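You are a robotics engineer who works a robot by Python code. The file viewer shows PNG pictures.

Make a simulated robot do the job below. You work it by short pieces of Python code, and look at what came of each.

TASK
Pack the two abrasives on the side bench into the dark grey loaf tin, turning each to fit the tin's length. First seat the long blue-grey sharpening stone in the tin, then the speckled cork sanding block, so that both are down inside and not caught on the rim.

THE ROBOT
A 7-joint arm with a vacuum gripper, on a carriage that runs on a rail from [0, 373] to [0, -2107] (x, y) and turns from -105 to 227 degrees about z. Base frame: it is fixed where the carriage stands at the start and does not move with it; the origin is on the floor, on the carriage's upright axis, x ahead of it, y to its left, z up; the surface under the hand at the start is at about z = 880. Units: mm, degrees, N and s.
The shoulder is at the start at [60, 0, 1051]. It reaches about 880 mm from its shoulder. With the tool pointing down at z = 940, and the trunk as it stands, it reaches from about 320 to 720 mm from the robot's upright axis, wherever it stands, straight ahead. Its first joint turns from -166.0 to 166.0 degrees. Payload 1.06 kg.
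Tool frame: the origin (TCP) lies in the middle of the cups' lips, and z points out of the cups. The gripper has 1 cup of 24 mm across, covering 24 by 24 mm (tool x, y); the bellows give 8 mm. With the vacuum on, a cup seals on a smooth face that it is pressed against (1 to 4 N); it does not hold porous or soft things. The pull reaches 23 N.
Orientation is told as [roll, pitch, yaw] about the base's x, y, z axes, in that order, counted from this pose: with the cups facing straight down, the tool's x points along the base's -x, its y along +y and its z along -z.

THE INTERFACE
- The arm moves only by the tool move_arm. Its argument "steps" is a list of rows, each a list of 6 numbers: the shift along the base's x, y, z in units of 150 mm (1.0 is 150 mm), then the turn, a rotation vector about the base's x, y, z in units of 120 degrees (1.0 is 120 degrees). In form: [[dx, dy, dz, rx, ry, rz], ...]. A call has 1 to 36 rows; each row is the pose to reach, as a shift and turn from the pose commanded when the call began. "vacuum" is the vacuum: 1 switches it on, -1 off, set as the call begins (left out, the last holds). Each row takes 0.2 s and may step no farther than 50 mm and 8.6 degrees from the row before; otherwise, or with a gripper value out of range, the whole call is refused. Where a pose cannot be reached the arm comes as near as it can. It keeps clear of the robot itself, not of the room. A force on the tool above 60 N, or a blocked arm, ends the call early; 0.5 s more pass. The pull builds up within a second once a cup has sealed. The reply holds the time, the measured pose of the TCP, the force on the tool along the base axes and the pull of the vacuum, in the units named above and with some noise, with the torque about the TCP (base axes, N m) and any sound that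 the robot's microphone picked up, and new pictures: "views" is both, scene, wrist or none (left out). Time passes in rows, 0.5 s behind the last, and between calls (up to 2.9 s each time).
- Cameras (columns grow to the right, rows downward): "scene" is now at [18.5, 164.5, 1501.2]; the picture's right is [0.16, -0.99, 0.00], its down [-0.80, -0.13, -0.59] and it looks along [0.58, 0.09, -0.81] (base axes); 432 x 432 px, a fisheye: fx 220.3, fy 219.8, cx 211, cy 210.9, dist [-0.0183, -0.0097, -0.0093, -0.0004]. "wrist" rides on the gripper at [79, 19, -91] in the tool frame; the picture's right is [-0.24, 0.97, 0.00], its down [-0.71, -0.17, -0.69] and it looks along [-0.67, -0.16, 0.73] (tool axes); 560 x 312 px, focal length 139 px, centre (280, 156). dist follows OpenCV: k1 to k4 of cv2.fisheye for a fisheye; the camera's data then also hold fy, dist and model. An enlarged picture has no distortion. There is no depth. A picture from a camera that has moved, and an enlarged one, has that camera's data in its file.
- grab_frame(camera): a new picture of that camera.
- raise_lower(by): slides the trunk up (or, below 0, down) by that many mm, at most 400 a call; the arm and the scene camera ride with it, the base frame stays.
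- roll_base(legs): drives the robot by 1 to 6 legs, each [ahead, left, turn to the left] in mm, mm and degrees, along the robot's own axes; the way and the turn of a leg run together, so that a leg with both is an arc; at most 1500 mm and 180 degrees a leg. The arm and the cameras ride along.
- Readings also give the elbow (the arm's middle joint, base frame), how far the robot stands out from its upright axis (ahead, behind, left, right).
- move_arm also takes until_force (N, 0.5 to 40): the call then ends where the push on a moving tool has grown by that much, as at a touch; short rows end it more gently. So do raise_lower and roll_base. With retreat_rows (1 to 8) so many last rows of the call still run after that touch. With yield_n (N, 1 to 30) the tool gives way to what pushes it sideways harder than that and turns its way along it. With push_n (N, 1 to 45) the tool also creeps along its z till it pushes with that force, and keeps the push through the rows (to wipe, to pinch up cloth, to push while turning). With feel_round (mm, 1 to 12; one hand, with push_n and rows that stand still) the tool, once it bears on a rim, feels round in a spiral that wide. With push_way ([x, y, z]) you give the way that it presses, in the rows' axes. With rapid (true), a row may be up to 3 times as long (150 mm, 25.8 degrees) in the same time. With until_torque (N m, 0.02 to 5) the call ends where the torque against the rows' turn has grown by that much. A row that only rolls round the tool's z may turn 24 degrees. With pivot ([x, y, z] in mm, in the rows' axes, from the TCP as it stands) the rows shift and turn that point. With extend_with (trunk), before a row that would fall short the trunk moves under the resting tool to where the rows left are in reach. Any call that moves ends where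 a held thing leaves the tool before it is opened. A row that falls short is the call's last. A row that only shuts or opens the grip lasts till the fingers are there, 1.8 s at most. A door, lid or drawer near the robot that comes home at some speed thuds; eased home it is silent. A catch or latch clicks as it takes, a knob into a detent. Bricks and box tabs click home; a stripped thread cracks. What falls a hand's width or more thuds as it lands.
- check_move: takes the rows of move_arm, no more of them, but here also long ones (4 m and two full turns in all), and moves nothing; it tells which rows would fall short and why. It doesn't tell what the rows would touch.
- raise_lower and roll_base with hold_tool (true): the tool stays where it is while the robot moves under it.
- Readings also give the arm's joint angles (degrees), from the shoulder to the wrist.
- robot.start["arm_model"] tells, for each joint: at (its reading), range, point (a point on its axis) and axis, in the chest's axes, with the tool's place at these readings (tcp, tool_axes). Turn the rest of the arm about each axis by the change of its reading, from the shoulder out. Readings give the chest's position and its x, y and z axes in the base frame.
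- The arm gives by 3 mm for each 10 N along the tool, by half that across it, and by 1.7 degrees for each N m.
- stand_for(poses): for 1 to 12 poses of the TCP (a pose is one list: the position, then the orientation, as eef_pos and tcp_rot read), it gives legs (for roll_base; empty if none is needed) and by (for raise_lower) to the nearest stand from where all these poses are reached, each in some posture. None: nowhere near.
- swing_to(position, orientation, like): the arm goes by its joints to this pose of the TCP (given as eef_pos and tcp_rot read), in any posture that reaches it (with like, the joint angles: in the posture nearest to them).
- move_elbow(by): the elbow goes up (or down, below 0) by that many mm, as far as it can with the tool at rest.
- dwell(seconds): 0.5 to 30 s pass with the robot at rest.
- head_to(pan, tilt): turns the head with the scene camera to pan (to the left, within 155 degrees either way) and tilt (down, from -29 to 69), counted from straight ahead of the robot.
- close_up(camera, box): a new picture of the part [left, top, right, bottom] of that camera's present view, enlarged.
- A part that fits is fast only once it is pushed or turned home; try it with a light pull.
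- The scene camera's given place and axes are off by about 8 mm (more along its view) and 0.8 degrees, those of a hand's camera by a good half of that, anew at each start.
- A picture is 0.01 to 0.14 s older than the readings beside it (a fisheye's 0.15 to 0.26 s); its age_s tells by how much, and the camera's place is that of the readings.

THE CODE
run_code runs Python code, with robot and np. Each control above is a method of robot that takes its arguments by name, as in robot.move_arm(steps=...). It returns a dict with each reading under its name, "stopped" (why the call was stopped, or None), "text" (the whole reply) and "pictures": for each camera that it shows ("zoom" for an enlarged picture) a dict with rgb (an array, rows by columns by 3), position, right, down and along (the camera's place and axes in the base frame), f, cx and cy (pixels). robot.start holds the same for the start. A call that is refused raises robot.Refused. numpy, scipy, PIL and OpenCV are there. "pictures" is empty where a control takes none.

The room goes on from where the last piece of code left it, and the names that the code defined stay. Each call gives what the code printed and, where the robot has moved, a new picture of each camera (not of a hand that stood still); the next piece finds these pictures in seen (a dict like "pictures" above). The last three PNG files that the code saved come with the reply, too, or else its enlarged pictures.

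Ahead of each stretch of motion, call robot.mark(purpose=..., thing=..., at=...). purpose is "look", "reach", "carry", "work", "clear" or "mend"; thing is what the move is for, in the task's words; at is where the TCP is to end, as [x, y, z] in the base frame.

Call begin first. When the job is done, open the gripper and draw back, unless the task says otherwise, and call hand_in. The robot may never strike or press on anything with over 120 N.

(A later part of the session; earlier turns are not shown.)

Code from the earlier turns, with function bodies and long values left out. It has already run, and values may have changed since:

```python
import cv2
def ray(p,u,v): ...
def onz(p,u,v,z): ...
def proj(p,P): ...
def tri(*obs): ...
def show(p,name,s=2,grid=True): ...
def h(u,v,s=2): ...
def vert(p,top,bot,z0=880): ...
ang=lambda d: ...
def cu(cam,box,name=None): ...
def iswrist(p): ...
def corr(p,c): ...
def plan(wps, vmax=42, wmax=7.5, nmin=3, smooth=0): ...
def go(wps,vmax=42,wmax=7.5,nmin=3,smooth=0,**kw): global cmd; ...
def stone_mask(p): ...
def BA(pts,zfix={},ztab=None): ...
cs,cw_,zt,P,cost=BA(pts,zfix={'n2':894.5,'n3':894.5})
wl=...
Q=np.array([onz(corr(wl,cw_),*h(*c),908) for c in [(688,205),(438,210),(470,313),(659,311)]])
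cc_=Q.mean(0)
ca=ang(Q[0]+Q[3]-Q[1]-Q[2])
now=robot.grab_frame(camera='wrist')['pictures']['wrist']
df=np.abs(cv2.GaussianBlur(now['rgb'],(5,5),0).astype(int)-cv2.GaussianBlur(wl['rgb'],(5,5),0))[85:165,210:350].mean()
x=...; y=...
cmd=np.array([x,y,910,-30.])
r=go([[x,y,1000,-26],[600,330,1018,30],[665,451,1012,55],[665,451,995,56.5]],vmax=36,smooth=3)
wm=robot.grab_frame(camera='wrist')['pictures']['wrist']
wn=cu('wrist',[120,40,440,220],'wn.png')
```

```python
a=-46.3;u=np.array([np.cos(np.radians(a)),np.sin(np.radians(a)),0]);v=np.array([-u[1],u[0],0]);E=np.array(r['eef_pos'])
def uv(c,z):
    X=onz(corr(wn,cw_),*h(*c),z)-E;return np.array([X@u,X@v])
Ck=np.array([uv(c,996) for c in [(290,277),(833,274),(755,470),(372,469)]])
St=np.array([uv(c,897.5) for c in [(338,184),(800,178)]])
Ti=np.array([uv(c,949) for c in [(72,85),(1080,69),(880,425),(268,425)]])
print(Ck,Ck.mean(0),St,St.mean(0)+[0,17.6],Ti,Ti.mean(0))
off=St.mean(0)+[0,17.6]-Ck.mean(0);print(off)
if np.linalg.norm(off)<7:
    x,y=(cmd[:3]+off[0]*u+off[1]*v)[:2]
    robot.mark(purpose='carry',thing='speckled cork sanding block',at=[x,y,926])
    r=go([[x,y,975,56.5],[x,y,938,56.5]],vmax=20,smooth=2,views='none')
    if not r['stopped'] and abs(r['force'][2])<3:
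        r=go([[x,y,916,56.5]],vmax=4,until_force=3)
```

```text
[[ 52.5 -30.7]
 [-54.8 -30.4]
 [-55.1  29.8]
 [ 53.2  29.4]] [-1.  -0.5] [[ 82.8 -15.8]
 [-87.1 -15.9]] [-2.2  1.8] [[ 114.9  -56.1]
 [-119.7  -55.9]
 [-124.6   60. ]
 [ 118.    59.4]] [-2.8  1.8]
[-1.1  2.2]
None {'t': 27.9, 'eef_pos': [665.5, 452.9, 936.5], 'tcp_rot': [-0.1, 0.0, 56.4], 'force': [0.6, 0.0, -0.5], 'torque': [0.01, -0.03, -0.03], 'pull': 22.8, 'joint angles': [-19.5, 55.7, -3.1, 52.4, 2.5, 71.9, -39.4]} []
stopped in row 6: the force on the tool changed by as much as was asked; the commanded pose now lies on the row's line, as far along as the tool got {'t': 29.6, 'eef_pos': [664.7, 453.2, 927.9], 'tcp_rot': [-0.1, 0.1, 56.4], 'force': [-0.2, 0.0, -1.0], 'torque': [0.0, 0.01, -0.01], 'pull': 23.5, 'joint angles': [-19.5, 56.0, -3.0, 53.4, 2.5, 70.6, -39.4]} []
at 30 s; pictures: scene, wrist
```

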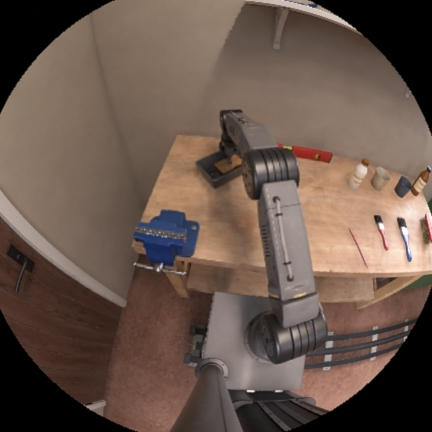

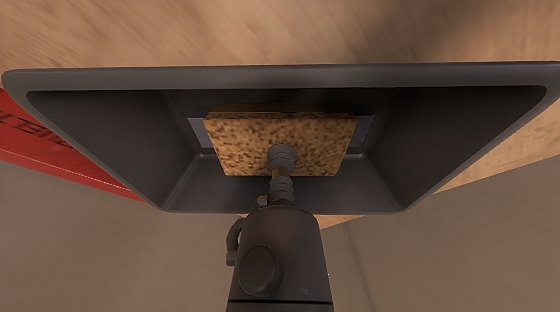

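```python
cmd=np.array([x,y,927.9,56.5])
robot.mark(purpose='clear',thing='speckled cork sanding block',at=[610,390,1090])
r=robot.move_arm(steps=[[0,0,-0.6/150,0,0,0]],vacuum=-1,views='none');cmd[2]-=.6
print(r['pull'],r['force'])
if r['pull']<2:
    r=go([[x,y,1020,56.5],[610,390,1090,56.5]],smooth=3)
    wo=cu('wrist',[190,50,370,170],'wo.png')
    tine=cu('scene',[191,127,265,201],'tine.png')
```

```text
0.0 [0.8, 0.7, -0.3]
None {'t': 32.5, 'eef_pos': [609.3, 389.3, 1090.7], 'tcp_rot': [-0.1, 0.0, 56.4], 'force': [-0.9, 0.2, -0.2], 'torque': [-0.05, 0.02, -0.02], 'pull': 0.1, 'joint angles': [-15.6, 33.7, -3.1, 65.4, 1.6, 80.9, -43.7]} []
at 32 s; pictures: scene, wrist, wo.png, tine.png
```

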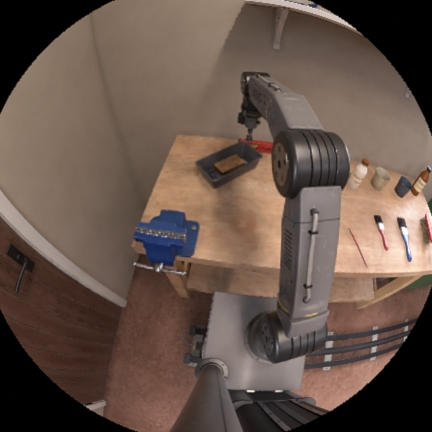

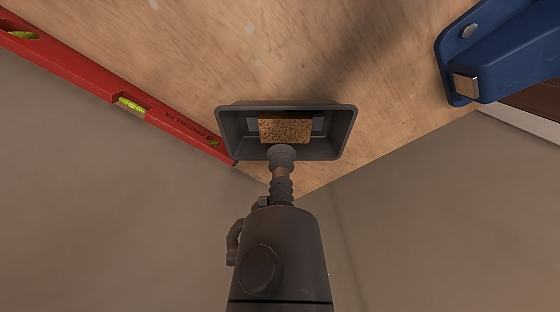

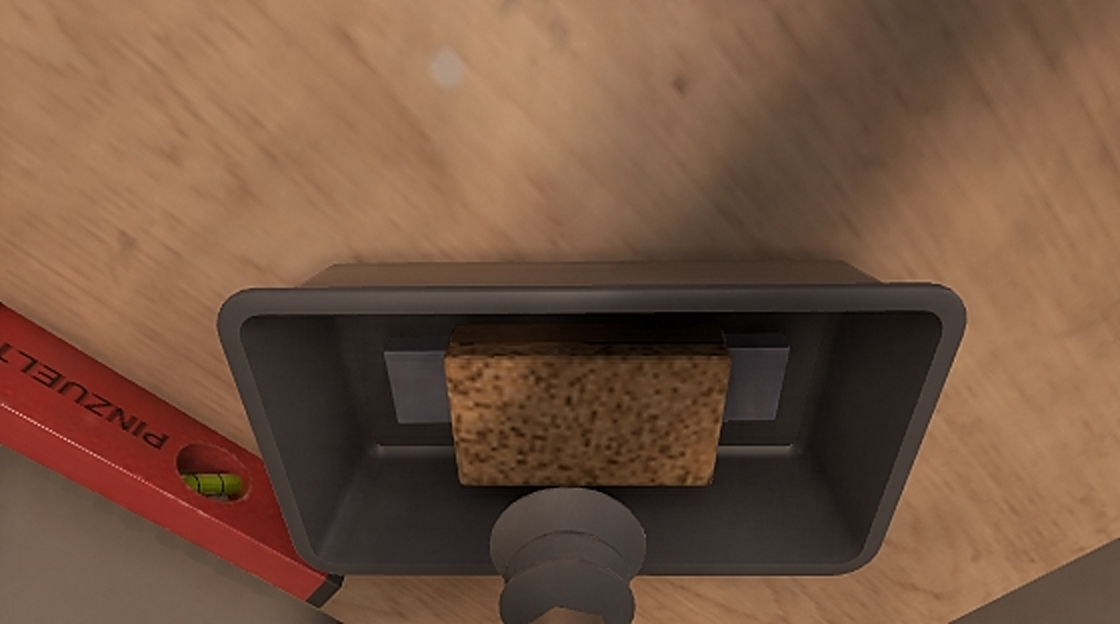

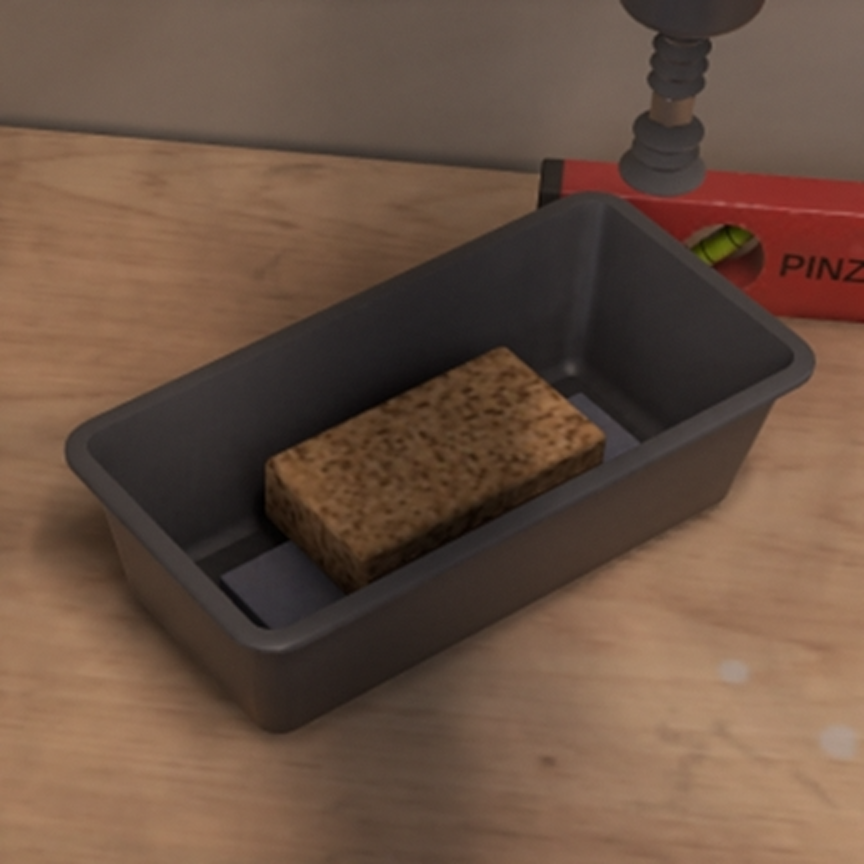

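Request:
hand_in()

```text
Handed in.
```

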